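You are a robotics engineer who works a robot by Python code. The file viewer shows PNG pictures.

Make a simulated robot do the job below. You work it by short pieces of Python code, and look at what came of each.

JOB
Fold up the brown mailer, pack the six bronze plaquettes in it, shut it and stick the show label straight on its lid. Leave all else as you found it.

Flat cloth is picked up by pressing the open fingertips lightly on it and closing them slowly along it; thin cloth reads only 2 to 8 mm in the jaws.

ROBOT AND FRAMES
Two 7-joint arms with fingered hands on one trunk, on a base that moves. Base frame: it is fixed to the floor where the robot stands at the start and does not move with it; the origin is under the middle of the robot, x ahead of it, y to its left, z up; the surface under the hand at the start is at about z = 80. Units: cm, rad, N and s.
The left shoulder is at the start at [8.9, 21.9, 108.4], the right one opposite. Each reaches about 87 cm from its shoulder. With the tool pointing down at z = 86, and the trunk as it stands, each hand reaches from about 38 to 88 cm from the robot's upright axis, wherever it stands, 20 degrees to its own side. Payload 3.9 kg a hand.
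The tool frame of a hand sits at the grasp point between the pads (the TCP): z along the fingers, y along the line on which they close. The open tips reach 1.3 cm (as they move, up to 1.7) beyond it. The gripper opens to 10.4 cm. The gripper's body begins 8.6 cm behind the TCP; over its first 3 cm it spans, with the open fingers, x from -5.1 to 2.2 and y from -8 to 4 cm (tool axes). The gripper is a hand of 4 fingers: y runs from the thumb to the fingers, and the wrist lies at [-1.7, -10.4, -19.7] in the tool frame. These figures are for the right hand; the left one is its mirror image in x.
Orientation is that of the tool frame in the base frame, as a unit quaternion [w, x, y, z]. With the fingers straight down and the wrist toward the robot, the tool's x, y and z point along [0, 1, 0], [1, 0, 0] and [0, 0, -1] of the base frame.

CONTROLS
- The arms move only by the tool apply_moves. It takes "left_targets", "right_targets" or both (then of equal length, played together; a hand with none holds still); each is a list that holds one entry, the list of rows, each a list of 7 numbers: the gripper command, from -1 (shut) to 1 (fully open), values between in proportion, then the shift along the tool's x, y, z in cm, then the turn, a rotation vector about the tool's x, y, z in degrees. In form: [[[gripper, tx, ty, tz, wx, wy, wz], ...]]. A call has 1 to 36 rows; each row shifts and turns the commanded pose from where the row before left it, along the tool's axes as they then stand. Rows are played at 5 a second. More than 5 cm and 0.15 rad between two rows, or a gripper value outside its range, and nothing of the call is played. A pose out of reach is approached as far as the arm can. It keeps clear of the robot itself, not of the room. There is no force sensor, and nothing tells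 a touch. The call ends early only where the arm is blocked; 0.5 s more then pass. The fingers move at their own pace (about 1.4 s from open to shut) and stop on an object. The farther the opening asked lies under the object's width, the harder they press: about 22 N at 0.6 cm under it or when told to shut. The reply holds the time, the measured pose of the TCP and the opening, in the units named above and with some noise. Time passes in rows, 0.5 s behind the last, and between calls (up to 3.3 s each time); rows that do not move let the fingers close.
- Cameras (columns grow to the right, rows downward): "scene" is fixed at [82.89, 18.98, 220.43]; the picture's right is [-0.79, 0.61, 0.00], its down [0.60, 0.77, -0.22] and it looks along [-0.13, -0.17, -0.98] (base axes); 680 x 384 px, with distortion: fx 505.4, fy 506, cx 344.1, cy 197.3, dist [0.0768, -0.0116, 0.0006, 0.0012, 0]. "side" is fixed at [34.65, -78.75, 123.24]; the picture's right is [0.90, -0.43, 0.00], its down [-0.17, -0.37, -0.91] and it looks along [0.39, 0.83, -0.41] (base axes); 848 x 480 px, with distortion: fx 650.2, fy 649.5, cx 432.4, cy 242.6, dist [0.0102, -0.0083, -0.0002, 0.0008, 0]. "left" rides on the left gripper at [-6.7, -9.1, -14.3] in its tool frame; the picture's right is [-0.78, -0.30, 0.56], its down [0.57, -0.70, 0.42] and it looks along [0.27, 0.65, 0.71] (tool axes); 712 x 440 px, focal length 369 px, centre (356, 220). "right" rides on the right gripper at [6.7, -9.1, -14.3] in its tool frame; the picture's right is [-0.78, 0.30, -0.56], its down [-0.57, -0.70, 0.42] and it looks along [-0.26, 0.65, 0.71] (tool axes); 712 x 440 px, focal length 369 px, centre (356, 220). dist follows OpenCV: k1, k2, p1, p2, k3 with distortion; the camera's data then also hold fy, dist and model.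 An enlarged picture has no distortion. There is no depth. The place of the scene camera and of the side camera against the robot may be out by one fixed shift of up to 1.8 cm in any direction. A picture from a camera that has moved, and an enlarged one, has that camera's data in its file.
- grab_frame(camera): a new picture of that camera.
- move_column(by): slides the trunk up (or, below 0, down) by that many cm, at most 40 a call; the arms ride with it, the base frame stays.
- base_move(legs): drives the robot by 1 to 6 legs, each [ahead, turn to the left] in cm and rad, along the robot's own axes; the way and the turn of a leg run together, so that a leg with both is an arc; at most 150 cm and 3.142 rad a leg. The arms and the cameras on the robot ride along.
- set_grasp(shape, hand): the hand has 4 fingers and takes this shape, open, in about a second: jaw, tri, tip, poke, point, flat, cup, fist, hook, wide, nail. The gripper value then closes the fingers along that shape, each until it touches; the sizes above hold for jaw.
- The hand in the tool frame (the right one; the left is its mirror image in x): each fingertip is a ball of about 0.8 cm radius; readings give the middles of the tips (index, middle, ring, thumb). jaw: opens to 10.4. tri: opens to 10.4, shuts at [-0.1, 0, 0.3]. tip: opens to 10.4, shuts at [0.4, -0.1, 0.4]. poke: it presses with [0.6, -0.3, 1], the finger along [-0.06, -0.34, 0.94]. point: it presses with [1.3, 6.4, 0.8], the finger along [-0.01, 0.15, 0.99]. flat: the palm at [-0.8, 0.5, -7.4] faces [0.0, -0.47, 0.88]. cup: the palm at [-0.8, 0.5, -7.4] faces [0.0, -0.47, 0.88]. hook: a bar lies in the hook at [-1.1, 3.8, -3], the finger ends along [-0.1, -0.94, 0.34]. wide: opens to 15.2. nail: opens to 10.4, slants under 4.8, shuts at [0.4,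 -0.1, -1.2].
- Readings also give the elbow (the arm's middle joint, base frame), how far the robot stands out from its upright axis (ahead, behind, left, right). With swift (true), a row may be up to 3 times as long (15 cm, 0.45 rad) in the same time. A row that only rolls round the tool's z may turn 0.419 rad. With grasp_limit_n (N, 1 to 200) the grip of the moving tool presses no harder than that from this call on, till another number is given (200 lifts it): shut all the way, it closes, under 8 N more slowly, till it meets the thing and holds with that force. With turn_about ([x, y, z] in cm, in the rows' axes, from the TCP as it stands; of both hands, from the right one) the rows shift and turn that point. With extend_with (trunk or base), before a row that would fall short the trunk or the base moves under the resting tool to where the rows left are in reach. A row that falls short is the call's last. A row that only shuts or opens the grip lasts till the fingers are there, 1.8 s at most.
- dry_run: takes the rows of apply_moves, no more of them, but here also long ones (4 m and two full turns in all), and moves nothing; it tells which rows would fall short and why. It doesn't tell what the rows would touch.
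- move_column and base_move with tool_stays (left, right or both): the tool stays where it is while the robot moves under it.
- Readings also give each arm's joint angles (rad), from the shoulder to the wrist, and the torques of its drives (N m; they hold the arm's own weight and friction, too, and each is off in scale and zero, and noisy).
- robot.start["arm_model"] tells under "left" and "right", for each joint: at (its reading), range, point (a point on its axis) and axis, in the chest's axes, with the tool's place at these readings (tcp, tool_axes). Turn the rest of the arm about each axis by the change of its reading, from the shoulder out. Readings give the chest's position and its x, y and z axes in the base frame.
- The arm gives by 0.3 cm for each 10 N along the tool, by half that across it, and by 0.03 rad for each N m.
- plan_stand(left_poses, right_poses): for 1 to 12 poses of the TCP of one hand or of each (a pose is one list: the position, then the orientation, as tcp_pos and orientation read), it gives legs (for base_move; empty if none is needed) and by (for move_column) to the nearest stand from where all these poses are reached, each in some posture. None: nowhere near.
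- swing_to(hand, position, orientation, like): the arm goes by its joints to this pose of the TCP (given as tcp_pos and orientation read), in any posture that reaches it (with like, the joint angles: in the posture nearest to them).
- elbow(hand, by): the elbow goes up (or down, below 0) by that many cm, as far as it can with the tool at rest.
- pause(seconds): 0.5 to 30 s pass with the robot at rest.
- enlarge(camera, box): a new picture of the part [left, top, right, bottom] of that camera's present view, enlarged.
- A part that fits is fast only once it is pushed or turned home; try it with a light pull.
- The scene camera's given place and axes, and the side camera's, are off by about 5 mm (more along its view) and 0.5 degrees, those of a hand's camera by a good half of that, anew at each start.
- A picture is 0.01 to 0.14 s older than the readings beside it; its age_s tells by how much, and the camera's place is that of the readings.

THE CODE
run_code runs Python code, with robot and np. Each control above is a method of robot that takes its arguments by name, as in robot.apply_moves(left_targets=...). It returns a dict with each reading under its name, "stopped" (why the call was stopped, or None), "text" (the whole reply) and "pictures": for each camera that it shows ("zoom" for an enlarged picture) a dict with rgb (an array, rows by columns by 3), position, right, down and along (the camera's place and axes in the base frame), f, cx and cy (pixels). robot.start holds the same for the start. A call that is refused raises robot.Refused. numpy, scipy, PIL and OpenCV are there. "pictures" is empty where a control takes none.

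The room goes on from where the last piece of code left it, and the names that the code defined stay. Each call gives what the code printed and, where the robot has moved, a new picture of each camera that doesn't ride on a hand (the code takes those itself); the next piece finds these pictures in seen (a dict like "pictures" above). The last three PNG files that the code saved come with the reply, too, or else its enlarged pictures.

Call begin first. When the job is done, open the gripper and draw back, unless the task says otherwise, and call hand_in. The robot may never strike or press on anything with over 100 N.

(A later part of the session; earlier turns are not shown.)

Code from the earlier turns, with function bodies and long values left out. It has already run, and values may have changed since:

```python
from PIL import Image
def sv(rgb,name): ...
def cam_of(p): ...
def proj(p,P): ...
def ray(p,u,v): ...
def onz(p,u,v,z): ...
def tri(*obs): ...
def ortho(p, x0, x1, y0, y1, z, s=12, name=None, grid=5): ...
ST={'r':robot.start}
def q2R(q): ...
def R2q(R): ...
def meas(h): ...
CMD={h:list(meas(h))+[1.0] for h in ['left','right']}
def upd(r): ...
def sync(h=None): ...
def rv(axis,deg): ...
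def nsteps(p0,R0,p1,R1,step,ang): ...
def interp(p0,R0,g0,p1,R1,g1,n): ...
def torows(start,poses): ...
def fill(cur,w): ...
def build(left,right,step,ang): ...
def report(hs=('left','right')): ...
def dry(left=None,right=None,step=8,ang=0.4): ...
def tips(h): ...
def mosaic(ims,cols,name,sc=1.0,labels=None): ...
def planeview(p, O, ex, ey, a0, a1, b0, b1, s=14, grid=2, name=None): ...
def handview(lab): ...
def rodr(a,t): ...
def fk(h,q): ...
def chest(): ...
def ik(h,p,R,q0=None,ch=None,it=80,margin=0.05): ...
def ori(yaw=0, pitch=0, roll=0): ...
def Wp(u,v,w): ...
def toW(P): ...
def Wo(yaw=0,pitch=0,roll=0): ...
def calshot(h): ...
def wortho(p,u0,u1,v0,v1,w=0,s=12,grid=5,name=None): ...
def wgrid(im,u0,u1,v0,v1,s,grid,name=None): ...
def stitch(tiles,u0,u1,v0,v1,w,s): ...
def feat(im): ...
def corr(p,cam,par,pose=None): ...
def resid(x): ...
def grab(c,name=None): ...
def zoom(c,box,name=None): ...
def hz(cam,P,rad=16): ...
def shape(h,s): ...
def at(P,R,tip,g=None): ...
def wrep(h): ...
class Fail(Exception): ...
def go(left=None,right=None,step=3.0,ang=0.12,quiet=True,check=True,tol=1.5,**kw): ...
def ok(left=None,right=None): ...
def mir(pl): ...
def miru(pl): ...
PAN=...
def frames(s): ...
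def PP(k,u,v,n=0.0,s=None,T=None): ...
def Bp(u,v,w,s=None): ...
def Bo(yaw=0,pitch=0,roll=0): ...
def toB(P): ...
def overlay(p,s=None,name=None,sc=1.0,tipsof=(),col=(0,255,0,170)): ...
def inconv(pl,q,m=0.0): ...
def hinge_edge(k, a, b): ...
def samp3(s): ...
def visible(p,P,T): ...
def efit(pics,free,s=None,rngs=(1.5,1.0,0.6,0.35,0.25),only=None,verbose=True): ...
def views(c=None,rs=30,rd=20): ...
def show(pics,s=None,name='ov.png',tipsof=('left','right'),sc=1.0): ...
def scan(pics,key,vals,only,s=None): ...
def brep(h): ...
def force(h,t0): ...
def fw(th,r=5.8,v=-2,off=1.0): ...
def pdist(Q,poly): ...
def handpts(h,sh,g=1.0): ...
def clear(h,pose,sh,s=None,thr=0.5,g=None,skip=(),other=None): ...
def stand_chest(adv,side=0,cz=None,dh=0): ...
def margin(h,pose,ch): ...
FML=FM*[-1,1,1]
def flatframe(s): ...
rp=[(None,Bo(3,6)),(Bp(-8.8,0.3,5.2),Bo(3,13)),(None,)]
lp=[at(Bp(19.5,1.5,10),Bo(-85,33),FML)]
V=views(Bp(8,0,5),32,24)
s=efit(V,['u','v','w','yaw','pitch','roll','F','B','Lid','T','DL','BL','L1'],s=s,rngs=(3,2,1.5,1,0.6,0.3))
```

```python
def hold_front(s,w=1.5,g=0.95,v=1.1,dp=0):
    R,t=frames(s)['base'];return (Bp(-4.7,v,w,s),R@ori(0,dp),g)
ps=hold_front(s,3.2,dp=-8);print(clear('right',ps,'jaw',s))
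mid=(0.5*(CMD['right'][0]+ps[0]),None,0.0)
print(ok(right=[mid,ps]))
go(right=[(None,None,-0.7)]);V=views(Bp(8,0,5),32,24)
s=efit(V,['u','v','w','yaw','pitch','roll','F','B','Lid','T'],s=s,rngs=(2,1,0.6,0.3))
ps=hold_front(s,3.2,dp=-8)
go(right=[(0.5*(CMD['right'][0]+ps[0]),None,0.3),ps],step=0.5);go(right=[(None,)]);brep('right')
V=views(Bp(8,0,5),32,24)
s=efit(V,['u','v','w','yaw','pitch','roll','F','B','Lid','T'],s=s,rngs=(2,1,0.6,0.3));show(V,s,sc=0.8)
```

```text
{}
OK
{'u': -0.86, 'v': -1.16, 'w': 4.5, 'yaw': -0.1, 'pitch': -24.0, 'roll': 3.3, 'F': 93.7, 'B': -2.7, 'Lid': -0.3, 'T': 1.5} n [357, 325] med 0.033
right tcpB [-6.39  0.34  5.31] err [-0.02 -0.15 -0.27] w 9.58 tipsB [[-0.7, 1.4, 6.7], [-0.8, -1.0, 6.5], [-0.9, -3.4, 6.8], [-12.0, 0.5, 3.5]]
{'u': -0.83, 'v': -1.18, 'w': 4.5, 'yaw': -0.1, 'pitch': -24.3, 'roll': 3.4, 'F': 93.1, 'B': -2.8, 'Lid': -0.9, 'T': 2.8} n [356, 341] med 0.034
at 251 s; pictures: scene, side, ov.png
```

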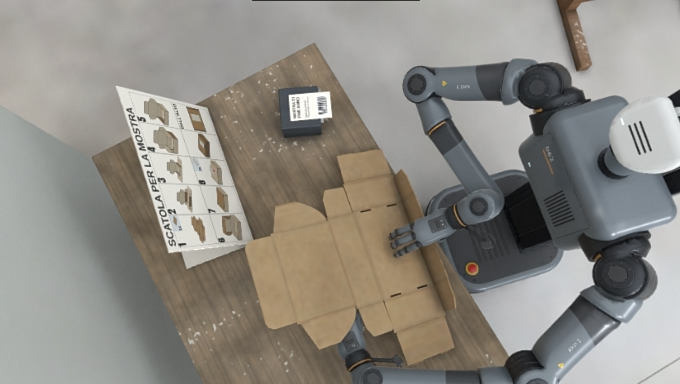

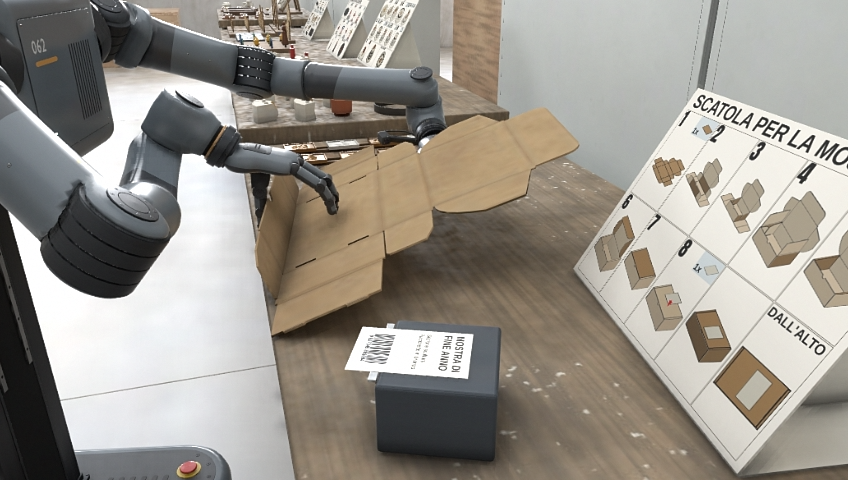

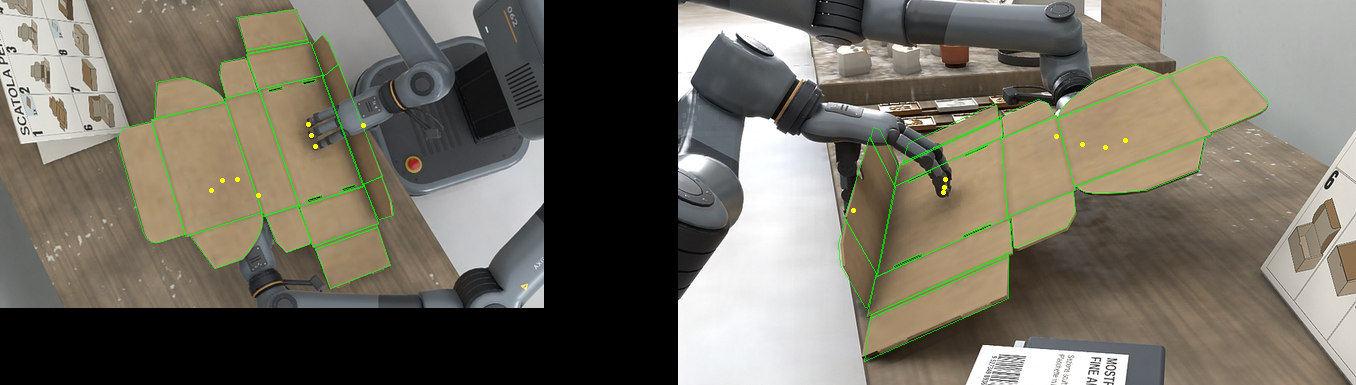

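```python
fe=toW(Bp(-8,0,0,s));print(fe)
def tilt_state(a):
    f=flatframe(s);y=np.radians(f['yaw']);f['pitch']=-a;ca,sa=np.cos(np.radians(a)),np.sin(np.radians(a))
    f['u']=fe[0]+8*ca*np.cos(y);f['v']=fe[1]+8*ca*np.sin(y);f['w']=8*sa;return f
path=[hold_front(tilt_state(26),2.8,v=3.5,dp=-10)]+[hold_front(tilt_state(a),1.5+a*0.04,v=3.5,dp=-a*0.4) for a in (20,14,7,0)]
print([toW(p+R@np.array([0,-5.8,0.1])).round(1).tolist() for p,R,g in path],[toW(p+R@np.array([-1,5.8,0.4])).round(1).tolist() for p,R,g in path])
go(right=path,step=0.5,ang=0.04)
BX=tilt_state(0);brep('right')
V=views(Bp(6,0,6),30,24)
s=dict(BX);s.update(B=50,Lid=10,L1=0)
s['B']=scan(V,'B',np.arange(20,90,2),['B','BL','BR'],s);s['Lid']=scan(V,'Lid',np.arange(-20,40,2),['Lid','DL','DR','T'],s)
s=efit(V,['u','v','w','yaw','pitch','roll','F','B','Lid','T','DL','BL'],s=s,rngs=(2,1,0.6,0.3));show(V,s,sc=0.8)
```

```text
[-8.05 -1.15  1.23]
[[-11.8, 2.4, 2.3], [-11.3, 2.4, 2.0], [-11.0, 2.4, 1.9], [-10.7, 2.4, 1.6], [-10.5, 2.4, 1.4]] [[-0.6, 1.3, 5.2], [0.1, 1.3, 4.1], [0.5, 1.3, 3.3], [0.8, 1.3, 2.2], [1.1, 1.3, 1.1]]
right tcpB [-4.72  3.49  1.75] err [-0.02 -0.01  0.25] w 9.66 tipsB [[1.1, 4.8, 1.5], [1.2, 2.4, 1.3], [1.1, -0.0, 1.9], [-10.6, 3.4, 1.5]]
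{'u': 0.68, 'v': -0.88, 'w': 0.44, 'yaw': -0.1, 'pitch': -1.1, 'roll': -0.4, 'F': 95.4, 'B': 67.9, 'Lid': 3.3, 'T': -2.2, 'DL': 3.1, 'BL': 1.6} n [338, 294] med 0.022
at 255 s; pictures: scene, side, ov.png
```

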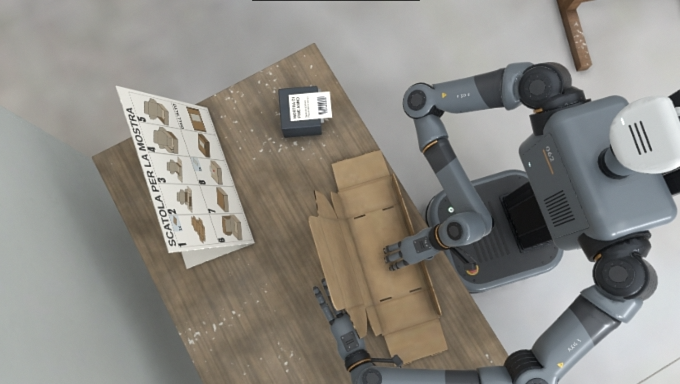

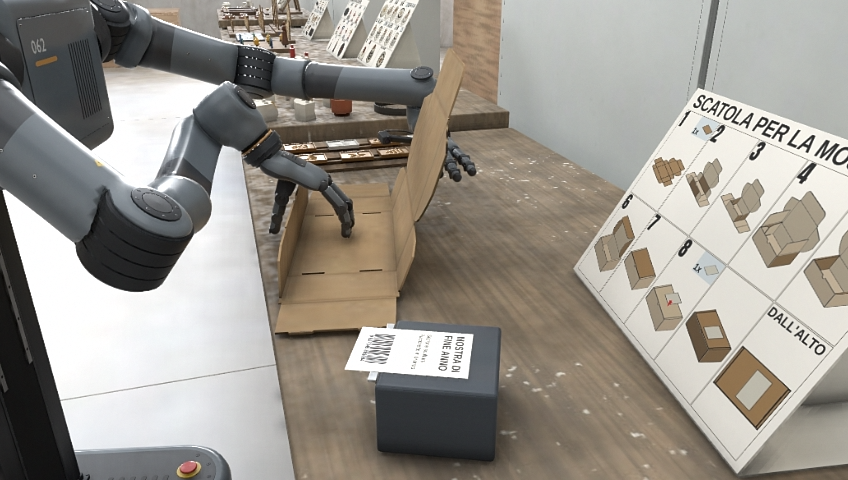

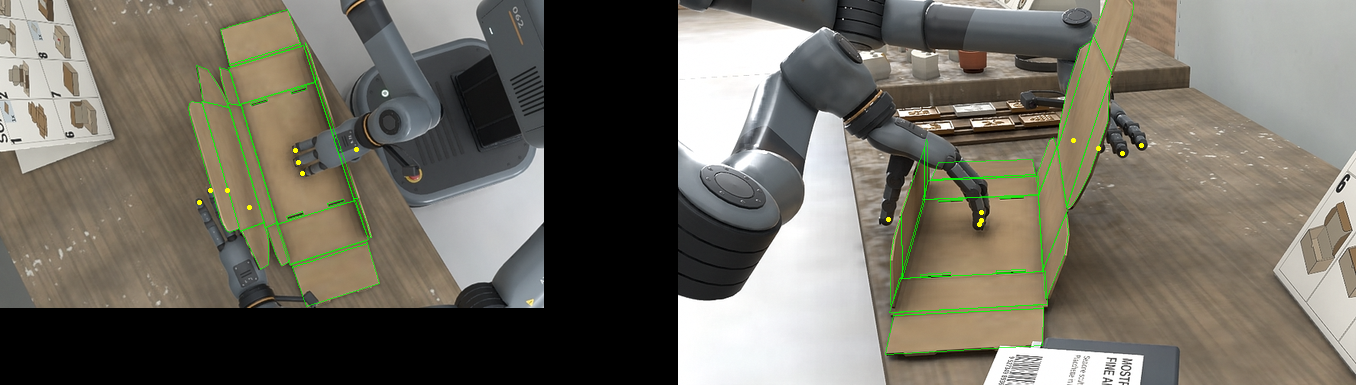

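```python
BX=dict(s);BX.update(w=0,pitch=0,roll=0)
go(right=[(CMD['right'][0]+[0,0,-1.0],)],step=0.4);brep('right');brep('left')
THL=np.array([-4.4,5.3,-4.5])
def bpush(th,r=10.5,v=6.5,o=None,off=1.0,tip=THL):
    t=np.radians(th);return at(Bp(8+r*np.cos(t)+off*np.sin(t),v,0.2+r*np.sin(t)-off*np.cos(t)),o,tip)
path=[]
for th,o in [(70,(-85,30,0)),(80,(-88,26,0)),(90,(-90,22,0)),(100,(-92,18,0)),(110,(-94,15,0)),(120,(-95,12,0)),(130,(-95,10,0))]:
    ps=bpush(th,o=Bo(*o));st=dict(BX);st.update(B=th,Lid=3);path.append(ps)
    print(th,clear('left',ps,'flat',st,other=('right',CMD['right'],'jaw')),clear('right',meas('right'),'jaw',st,skip=['base']))
print(ok(left=path))
```

```text
right tcpB [-5.55  3.21  1.16] err [-0.12  0.    0.66] w 9.5 tipsB [[0.2, 4.5, 1.1], [0.3, 2.1, 1.1], [0.3, -0.3, 1.4], [-11.5, 3.1, 0.8]]
left tcpB [16.22 10.49  2.93] err [-0.32 -0.14 -0.16] w 0.01 tipsB [[15.4, 3.6, 10.1], [18.4, 3.0, 9.3], [21.0, 4.2, 10.2], [12.4, 7.8, 9.9]]
70 {'thTip-Lid': 0.2, 'th-Lid': 0.3} {'thTip-table': 0.1, 'midTip-table': 0.2, 'idxTip-table': 0.2, 'th-F': 0.5}
80 {'thTip-Lid': 0.2, 'th-Lid': 0.4} {'thTip-table': 0.1, 'midTip-table': 0.2, 'idxTip-table': 0.2, 'th-F': 0.5}
90 {'thTip-Lid': 0.2, 'th-Lid': 0.4} {'thTip-table': 0.1, 'midTip-table': 0.2, 'idxTip-table': 0.2, 'th-F': 0.5}
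100 {'thTip-Lid': 0.2} {'thTip-table': 0.1, 'midTip-table': 0.2, 'idxTip-table': 0.2, 'th-F': 0.5}
110 {'thTip-Lid': 0.2} {'thTip-table': 0.1, 'midTip-table': 0.2, 'idxTip-table': 0.2, 'th-F': 0.5}
120 {'thTip-Lid': 0.2} {'thTip-table': 0.1, 'midTip-table': 0.2, 'idxTip-table': 0.2, 'th-F': 0.5}
130 {'thTip-Lid': 0.2, 'idxTip-OTHER': 1.5, 'thTip-OTHER': 1.7, 'idx-OTHER': 2.0} {'wrist-T': -0.3, 'thTip-table': 0.1, 'midTip-table': 0.2, 'idxTip-table': 0.2, 'th-F': 0.5}
OK
at 256 s; pictures: scene, side
```

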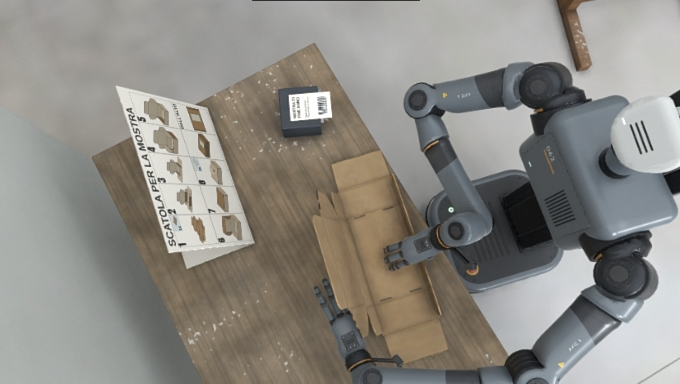

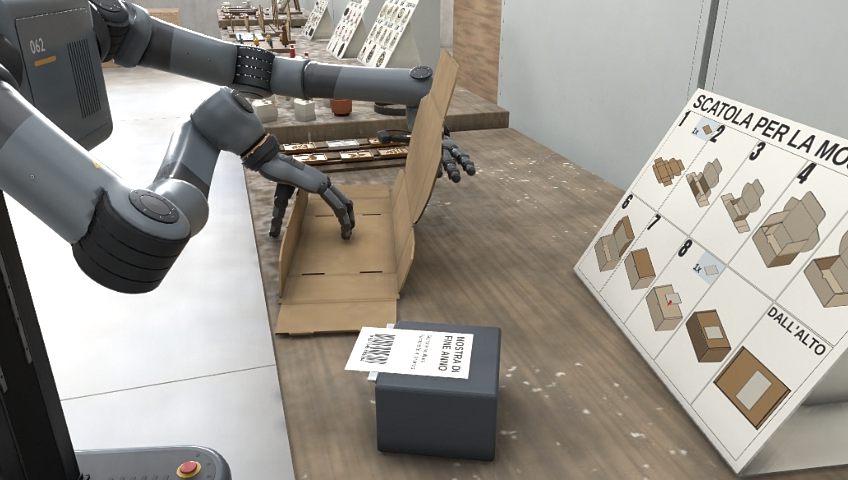

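```python
go(left=path[:6],step=0.8,ang=0.05);brep('left')
def fitB(lo,hi,extra=()):
    global BX,V
    V=views(Bp(2,0,8),28,24);s=dict(BX)
    s['B']=scan(V,'B',np.arange(lo,hi,1.5),['B','BL','BR'],s);s['Lid']=scan(V,'Lid',np.arange(-30,20,1.5),['Lid','DL','DR','T'],s)
    BX=efit(V,['u','v','yaw','F','B','Lid','T']+list(extra),s=s,rngs=(1.5,1,0.6,0.3));show(V,sc=0.8)
fitB(95,135,['pitch','w'])
```

```text
left tcpB [ 8.   10.27  4.35] err [-0.37 -0.07  0.06] w 0.01 tipsB [[5.6, 1.7, 8.7], [8.3, 0.7, 7.8], [11.1, 1.0, 8.7], [3.9, 6.0, 10.0]]
{'u': 0.78, 'v': -0.88, 'yaw': -0.2, 'F': 94.1, 'B': 117.5, 'Lid': 4.2, 'T': 1.6, 'pitch': 1.4, 'w': 0.27} n [229, 286] med 0.028
at 260 s; pictures: scene, side, ov.png
```

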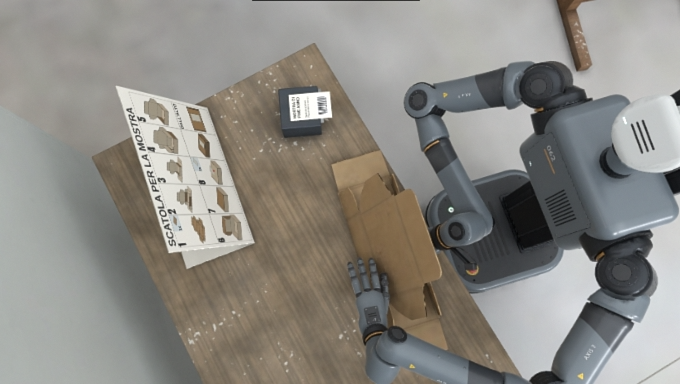

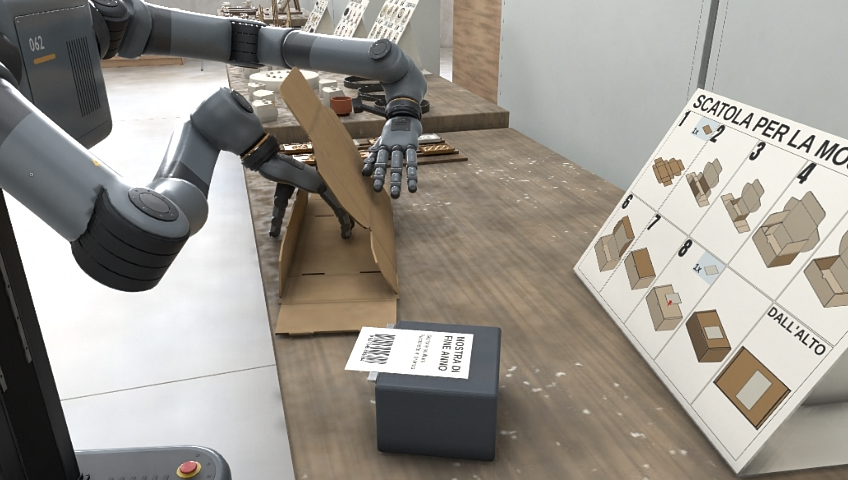

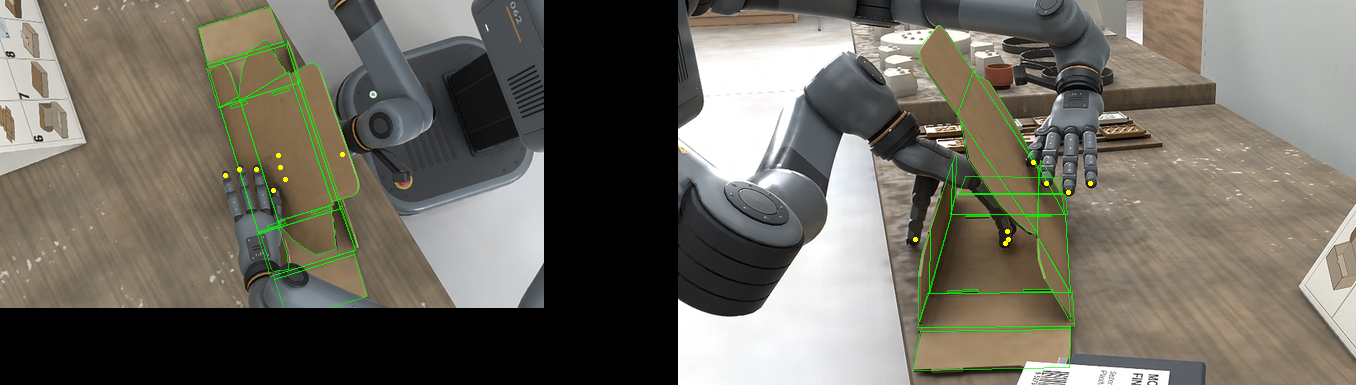

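```python
BX.update(w=0,pitch=0)
go(left=[bpush(131,o=Bo(-95,10,0))],step=0.5,ang=0.05);brep('left')
fitB(110,140)
upd(robot.pause(seconds=2))
go(left=[bpush(110,o=Bo(-94,12,0)),bpush(90,o=Bo(-90,15,0)),bpush(70,o=Bo(-85,15,0),v=8)],step=1.0,ang=0.05)
fitB(70,110)
```

```text
left tcpB [ 6.28 10.58  3.49] err [-0.35  0.04  0.06] w 0.01 tipsB [[3.8, 1.8, 7.5], [6.5, 0.6, 6.7], [9.4, 1.1, 7.5], [2.4, 6.0, 9.0]]
{'u': 0.74, 'v': -0.87, 'yaw': -0.3, 'F': 94.2, 'B': 125.8, 'Lid': 4.3, 'T': 2.7} n [200, 257] med 0.032
{'u': 0.63, 'v': -0.86, 'yaw': -0.0, 'F': 95.7, 'B': 90.2, 'Lid': 5.7, 'T': -3.9} n [323, 271] med 0.03
at 267 s; pictures: scene, side, ov.png
```

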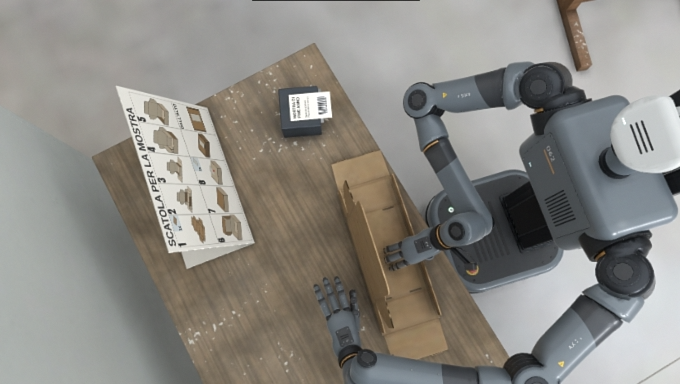

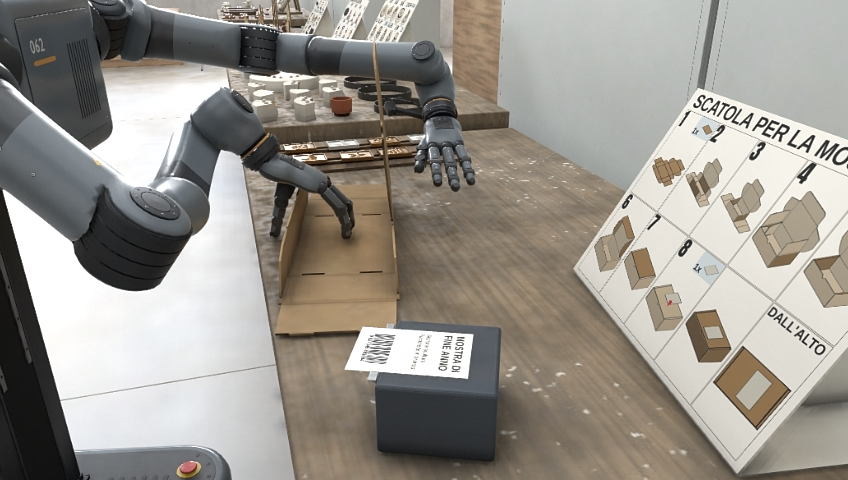

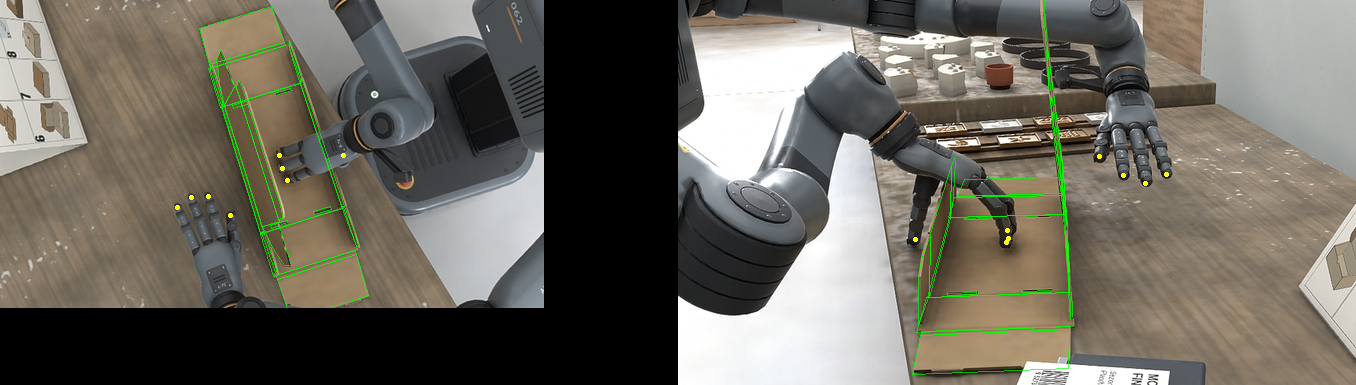

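```python
go(left=[at(Bp(17,16,12),Bo(-80,10),FML)],step=2)
shape('left','point')
p,R,g=CMD['right'];go(right=[(p+[0,0,-0.25],Bo(0,-3))],step=0.4);brep('right')
PTL=np.array([-1.3,6.3,0.0]);PTR=np.array([1.3,6.3,0.0])
def earpose(k,th,o,tip,r=5.8,ht=4.2,off=1.0,s=None):
    st=dict(s or BX);st[k]=th
    if st['F']>91 and th>20: st['F']=91
    su=1 if k[0]=='B' else -1;sg=1 if k[1]=='L' else -1
    return at(PP(k,su*(8+ht),sg*(12.15+r),-off,st),o,tip),st
for k,yaws in (('FL',lambda th:-60-th*0.25),('BL',lambda th:-95+th*0.12)):
    path=[]
    for th in [-15,0,25,50,75,100,125]:
        s2=dict(BX)
        if k=='BL': s2['FL']=90
        ps,st=earpose(k,th,Bo(yaws(th),25),PTL,s=s2);path.append(ps)
        print(k,th,clear('left',ps,'point',st,other=('right',CMD['right'],'jaw')))
    print(ok(left=[(path[0][0]+[0,0,10],path[0][1])]+path))
```

```text
right tcpB [-5.45  3.34  1.46] err [-0.07  0.14  1.21] w 9.56 tipsB [[0.4, 4.6, 1.2], [0.5, 2.2, 1.0], [0.3, -0.2, 1.5], [-11.4, 3.3, 1.3]]
FL -15 {'idxTip-FL': 0.0, 'idx-FL': 0.2}
FL 0 {'idxTip-FL': 0.0, 'idx-FL': 0.3}
FL 25 {'idxTip-FL': 0.0, 'idx-FL': 0.4}
FL 50 {'idxTip-FL': 0.0}
FL 75 {'idxTip-FL': 0.0}
FL 100 {'idxTip-FL': 0.0}
FL 125 {'idxTip-FL': 0.0, 'idx-FL': 0.5}
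OK
BL -15 {'idx-BL': -0.2, 'idxTip-BL': 0.0}
BL 0 {'idxTip-BL': 0.0, 'idx-BL': 0.1}
BL 25 {'idxTip-BL': 0.0, 'idx-BL': 0.3}
BL 50 {'idxTip-BL': 0.0, 'idx-BL': 0.5}
BL 75 {'idxTip-BL': 0.0}
BL 100 {'idxTip-BL': 0.0}
BL 125 {'idxTip-BL': 0.0}
OK
at 270 s; pictures: scene, side
```

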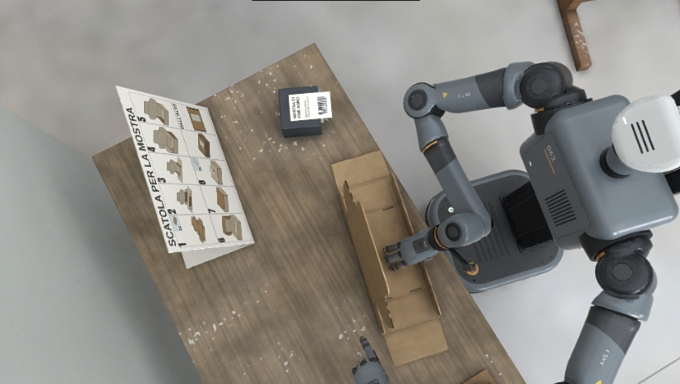

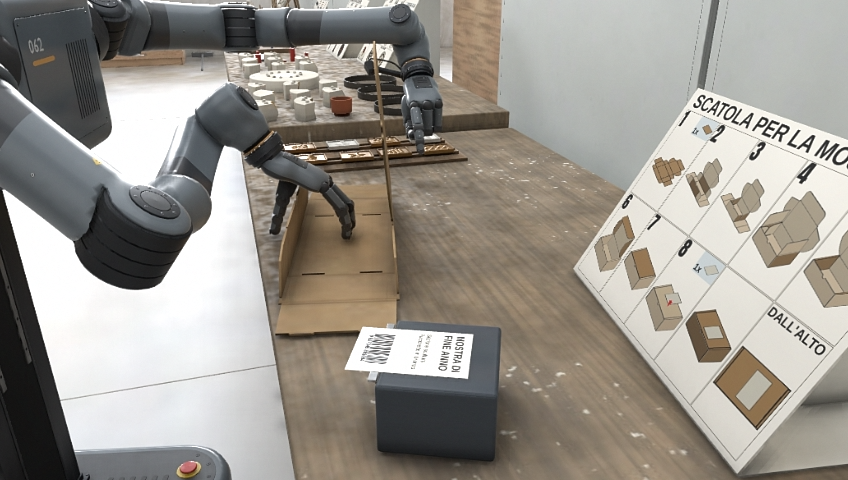

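```python
SH={'left':'point','right':'jaw'}
def shape(h,s):
    upd(robot.set_grasp(shape=s,hand=h));CMD[h][2]=1.0;SH[h]=s
def pclear(h,path,s=None,thr=0.5,skip=()):
    out=build(path if h=='left' else None,path if h=='right' else None,1.5,0.1)[h];res={};o='left' if h=='right' else 'right'
    for ps in out:
        for k,v in clear(h,ps,SH[h],s,thr,skip=skip,other=(o,CMD[o],SH[o])).items(): res[k]=min(v,res.get(k,9))
    return dict(sorted(res.items(),key=lambda x:x[1]))
def safe(h,path,s=None,step=3,lim=0.3,**kw):
    c=pclear(h,path,s)
    if c and min(c.values())<lim: raise Fail('clearance '+str(c))
    go(**{h:path},step=step,**kw)
def fit(keys,scans=(),c=None,rngs=(1.0,0.6,0.3),extra=(),sc=0.8,rs=24,rd=18):
    global BX,V
    V=views(Bp(0,0,4) if c is None else c,rs,rd)+list(extra);s=dict(BX)
    for k,lo,hi,only in scans: s[k]=scan(V,k,np.arange(lo,hi,1.5),only or [k],s)
    BX=efit(V,keys,s=s,rngs=rngs);show(V,sc=sc)
yF=lambda th:-60-th*0.25
p0=earpose('FL',-20,Bo(yF(-15),25),PTL)[0]
safe('left',[at(Bp(15,26,13),Bo(-80,15),PTL),at(Bp(-3,26,13),Bo(-70,20),PTL),(p0[0]+[0,0,8],p0[1]),p0])
go(left=[earpose('FL',th,Bo(yF(th),25),PTL)[0] for th in (0,15,30,45)],step=0.8)
fit(['u','v','yaw','F','FL'],[('FL',10,70,None)])
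```

```text
{'u': 1.2, 'v': -0.86, 'yaw': -1.7, 'F': 94.3, 'FL': 30.4} n [264, 206] med 0.043
at 278 s; pictures: scene, side, ov.png
```

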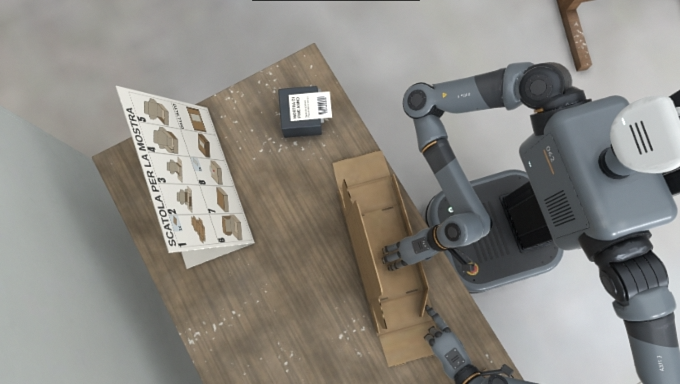

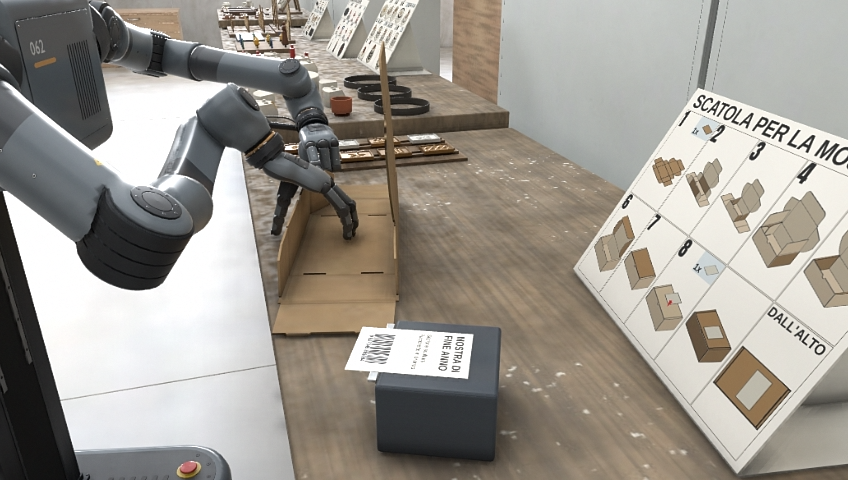

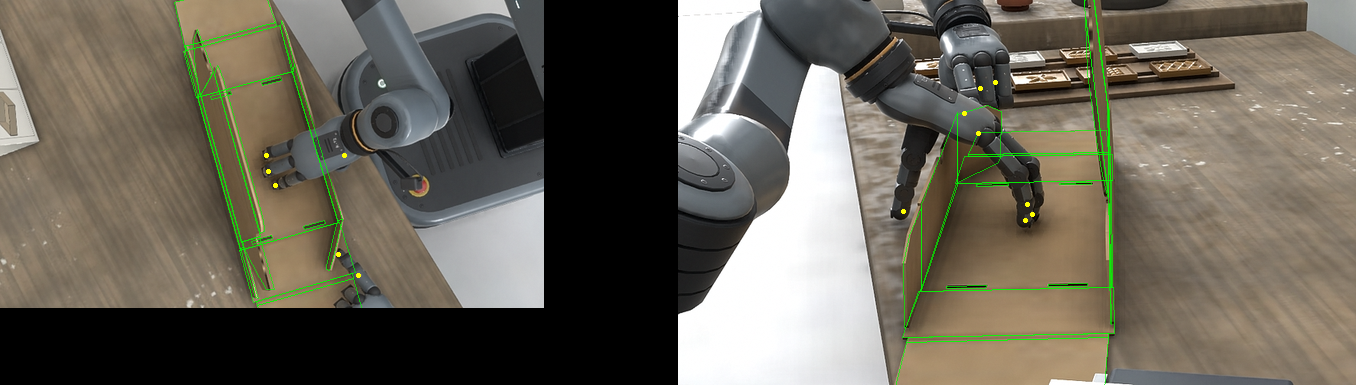

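```python
brep('left');brep('right');print(ST['r']['left_joint torques'],ST['r']['left_fingertips'])
a=grab('left');b=hz('scene',Bp(-5,16,2),9);c=grab('right');d=hz('side',Bp(-5,16,2),10)
mosaic([a['rgb'],b['rgb'],c['rgb'],d['rgb']],2,'a.png',0.85)
```

```text
left tcpB [-6.62 22.68  1.59] err [-0.23  0.08 -0.06] w 0.01 tipsB [[-5.9, 16.9, 4.1], [-6.6, 25.9, 6.3], [-4.9, 27.0, 6.7], [-7.8, 20.6, 5.2]]
right tcpB [-5.88  2.94  1.34] err [ 0.17 -0.09  1.09] w 9.67 tipsB [[-0.1, 4.3, 1.1], [0.5, 2.0, 1.0], [0.0, -0.4, 1.4], [-11.8, 2.7, 1.2]]
[5.7, 7.52, 9.02, 3.4, 0.75, 0.93, 0.23] [[-1.33, 6.22, 0.15], [1.14, -0.75, -5.58], [3.07, -0.99, -6.13], [-1.8, 2.98, -2.55]]
at 278 s; pictures: a.png
```

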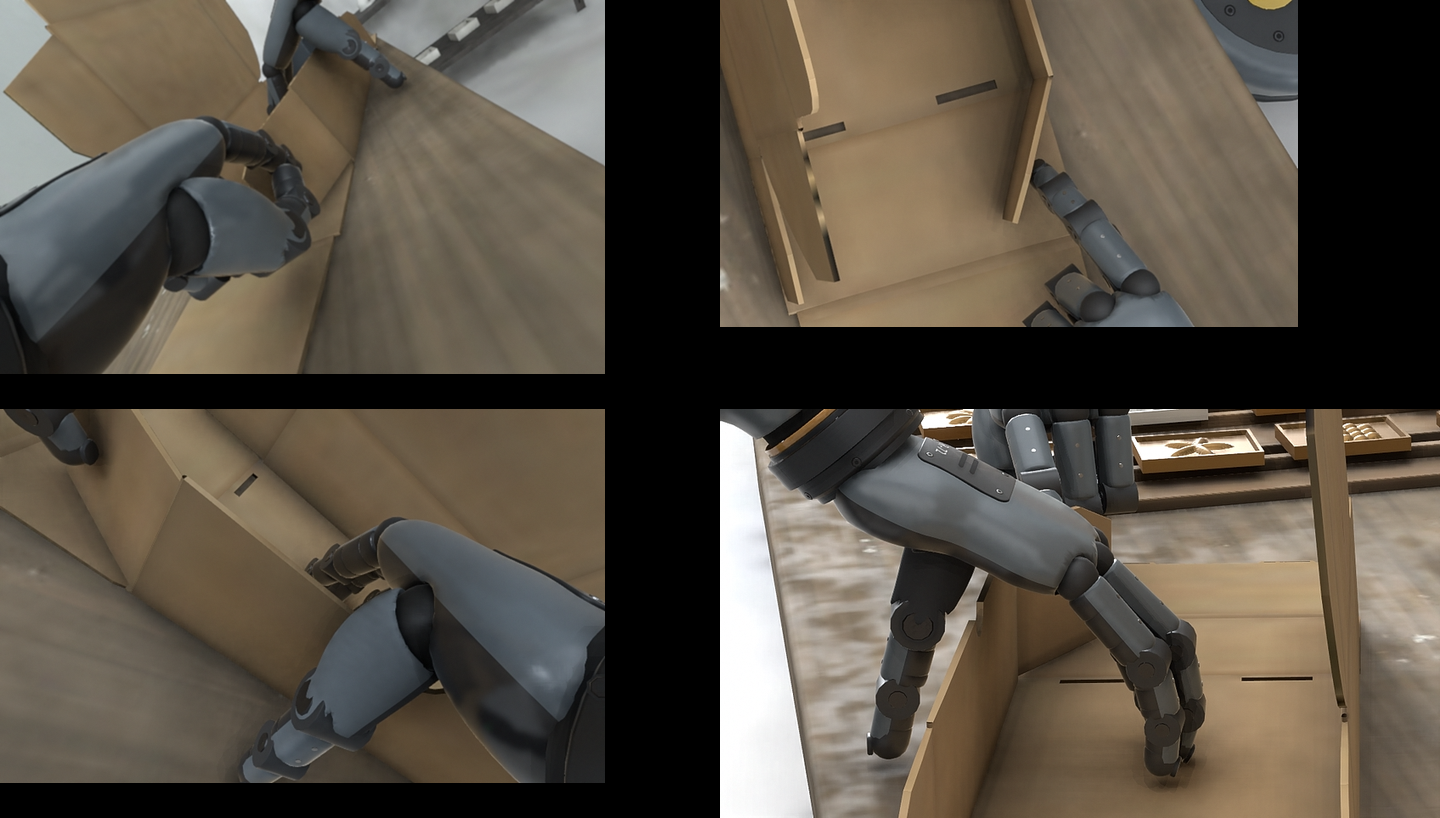

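```python
go(left=[earpose('FL',5,Bo(yF(5),22),PTL,r=6.5,ht=3)[0]],step=1)
fit(['u','v','yaw','F','FL'],[('FL',0,50,None)])
go(left=[earpose('FL',5,Bo(yF(5),22),PTL,r=6.6,ht=1.7)[0]],step=1)
go(left=[earpose('FL',th,Bo(yF(th),22),PTL,r=6.6,ht=1.7+max(0,th-15)*0.025)[0] for th in (15,30,45,60,75)],step=0.6)
fit(['u','v','yaw','F','FL'],[('FL',20,100,None)]);brep('left')
```

```text
{'u': 1.3, 'v': -0.91, 'yaw': -2.1, 'F': 94.2, 'FL': 9.7} n [283, 205] med 0.031
{'u': 1.26, 'v': -0.92, 'yaw': -2.0, 'F': 91.9, 'FL': 70.9} n [291, 205] med 0.039
left tcpB [-1.99 20.98  0.87] err [-0.36  0.16 -0.03] w 9.62 tipsB [[-2.1, 15.0, 3.2], [-1.5, 23.9, 5.8], [0.4, 24.7, 6.2], [-3.4, 18.9, 4.3]]
at 286 s; pictures: scene, side, ov.png
```

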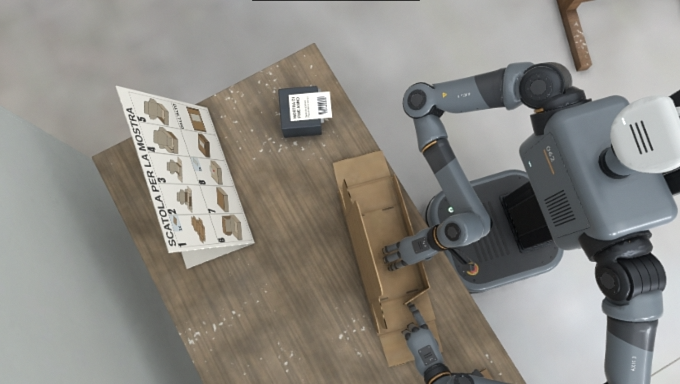

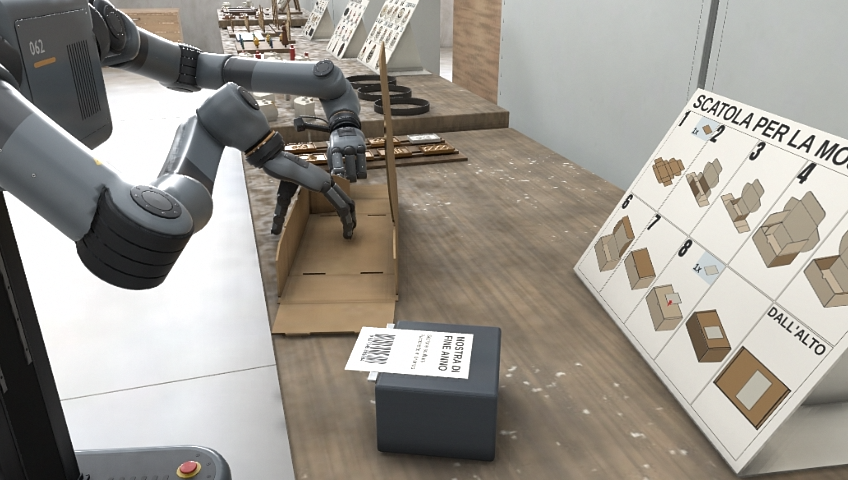

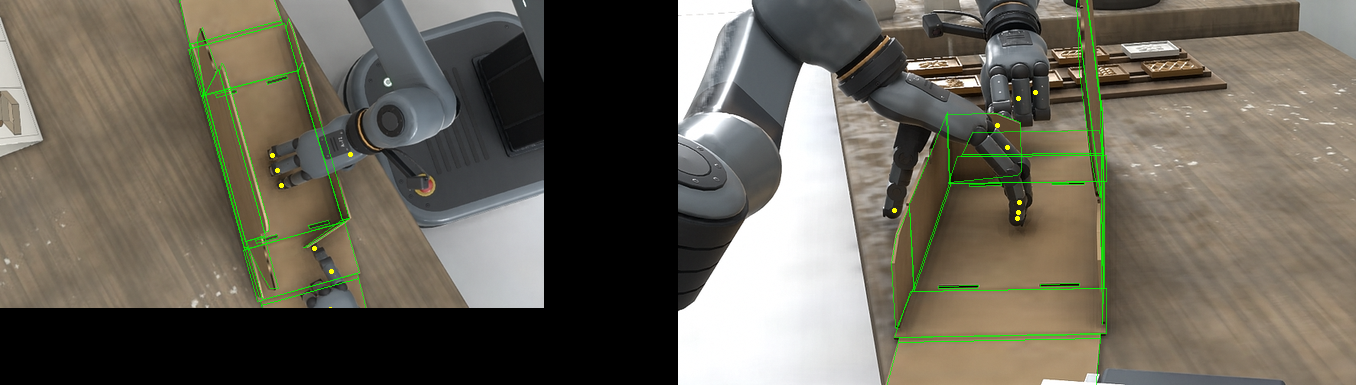

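```python
go(left=[earpose('FL',th,Bo(yF(th),22),PTL,r=6.6,ht=3.2+(th-75)*0.02)[0] for th in (85,95,105,115,127)],step=0.6)
fit(['u','v','yaw','F','FL'],[('FL',70,140,None)]);brep('left');ov1=Image.open('ov.png').copy()
upd(robot.pause(seconds=2))
go(left=[earpose('FL',th,Bo(yF(th),22),PTL,r=6.6,ht=4.2)[0] for th in (100,75,55)],step=1)
fit(['u','v','yaw','F','FL'],[('FL',60,120,None)])
```

```text
{'u': 1.26, 'v': -0.93, 'yaw': -1.9, 'F': 87.2, 'FL': 128.4} n [282, 195] med 0.042
left tcpB [-0.79 14.88  1.87] err [-0.23  0.09 -0.08] w 0.0 tipsB [[-2.2, 9.1, 4.2], [0.4, 17.6, 6.8], [2.3, 18.0, 7.2], [-2.7, 13.1, 5.3]]
{'u': 1.28, 'v': -0.92, 'yaw': -2.0, 'F': 87.2, 'FL': 92.9} n [286, 207] med 0.047
at 294 s; pictures: scene, side, ov.png
```

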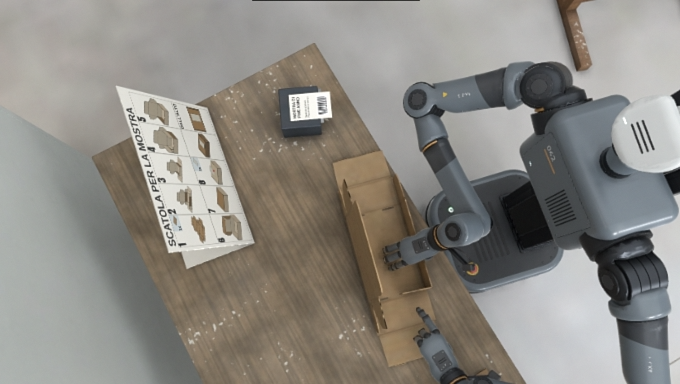

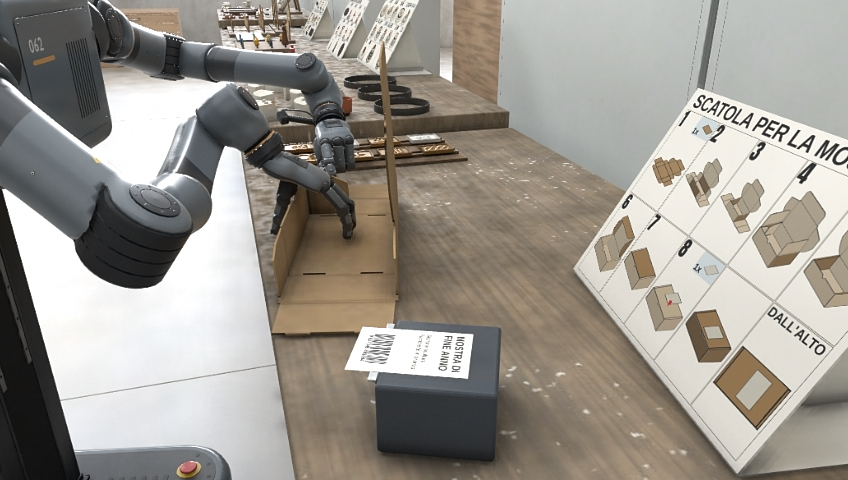

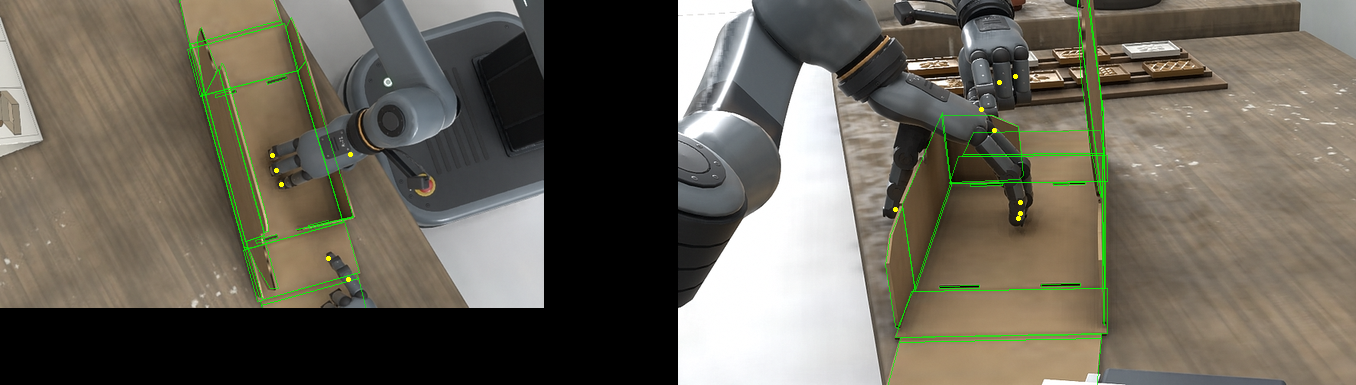

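```python
yB=lambda th:-92+th*0.12
p0=earpose('BL',-20,Bo(yB(-20),20),PTL,r=6.6,ht=1.8)[0]
path=[at(Bp(-1,24,5),Bo(-80,15),PTL),at(Bp(11,24,4),Bo(-90,15),PTL),p0]
print(pclear('left',path));safe('left',path,step=2)
for th in (0,30,60,90,125):
    ps,st=earpose('BL',th,Bo(yB(th),22),PTL,r=6.6,ht=1.8+th*0.02);print(th,clear('left',ps,'point',st))
go(left=[earpose('BL',th,Bo(yB(th),22),PTL,r=6.6,ht=1.8+th*0.02)[0] for th in (0,15,30,45,60,75)],step=0.6)
fit(['u','v','yaw','F','B','Lid','BL'],[('BL',20,100,None)]);brep('left')
```

```text
{}
0 {'idxTip-BL': 0.0, 'idx-BL': 0.0}
30 {'idxTip-BL': 0.0, 'idx-BL': 0.3}
60 {'idxTip-BL': 0.0, 'idx-BL': 0.5}
90 {'idxTip-BL': 0.0}
125 {'idxTip-BL': 0.0, 'idx-BL': 0.5}
{'u': 1.22, 'v': -0.93, 'yaw': -1.9, 'F': 87.6, 'B': 89.0, 'Lid': 4.7, 'BL': 76.4} n [290, 219] med 0.031
left tcpB [ 2.28 20.91  1.  ] err [-0.25  0.13 -0.09] w 9.59 tipsB [[1.7, 14.9, 3.3], [3.0, 23.8, 5.9], [4.9, 24.5, 6.3], [0.7, 18.9, 4.5]]
at 304 s; pictures: scene, side, ov.png
```

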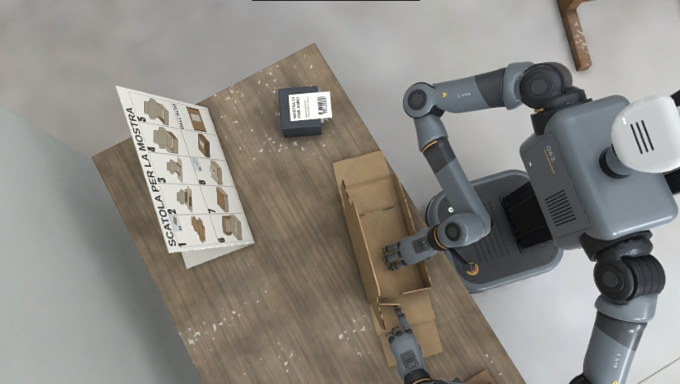

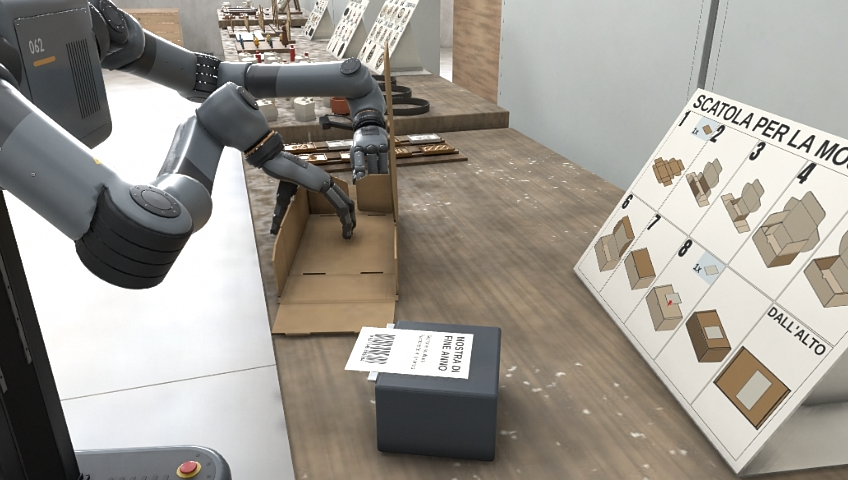

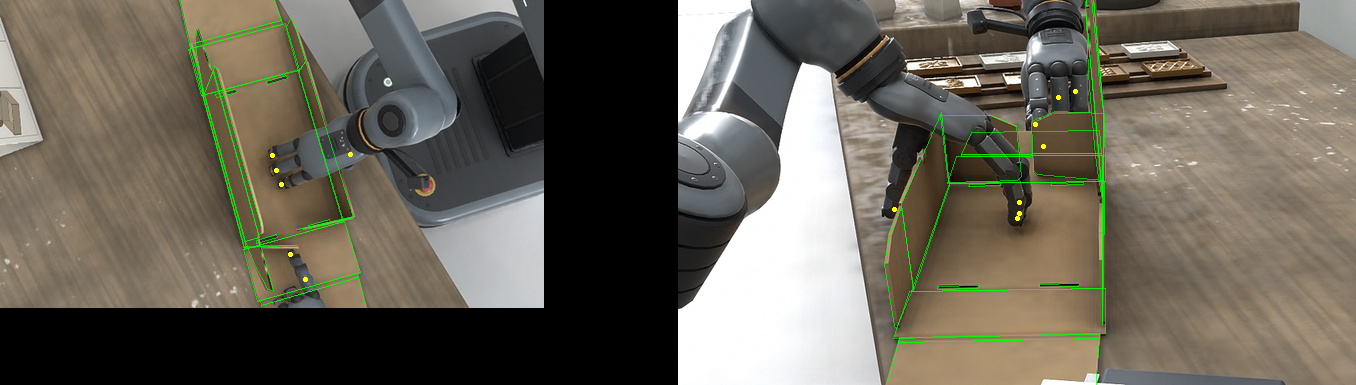

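```python
go(left=[earpose('BL',th,Bo(yB(th),22),PTL,r=6.6,ht=1.8+th*0.02)[0] for th in (85,95,105,115,124)],step=0.6)
fit(['u','v','yaw','F','B','Lid','BL'],[('BL',90,140,None)]);brep('left')
upd(robot.pause(seconds=2))
go(left=[earpose('BL',th,Bo(yB(th),22),PTL,r=6.6,ht=4.2)[0] for th in (100,75)]+[at(Bp(1,24,6),Bo(-82,15),PTL)],step=1)
a=grab('left')
fit(['u','v','yaw','F','B','Lid','BL','FL'],[('BL',60,120,None)],extra=[a,grab('right')])
```

```text
{'u': 1.21, 'v': -1.0, 'yaw': -1.8, 'F': 87.7, 'B': 84.7, 'Lid': 8.8, 'BL': 118.3} n [240, 193] med 0.041
left tcpB [ 1.78 15.28  2.15] err [-0.26 -0.05 -0.05] w 9.59 tipsB [[1.8, 9.3, 4.5], [2.2, 18.3, 7.0], [4.0, 19.1, 7.5], [0.4, 13.1, 5.6]]
{'u': 1.26, 'v': -1.02, 'yaw': -1.9, 'F': 87.6, 'B': 84.4, 'Lid': 6.9, 'BL': 87.1, 'FL': 93.8} n [261, 211, 192, 63] med 0.043
at 312 s; pictures: scene, side, ov.png
```

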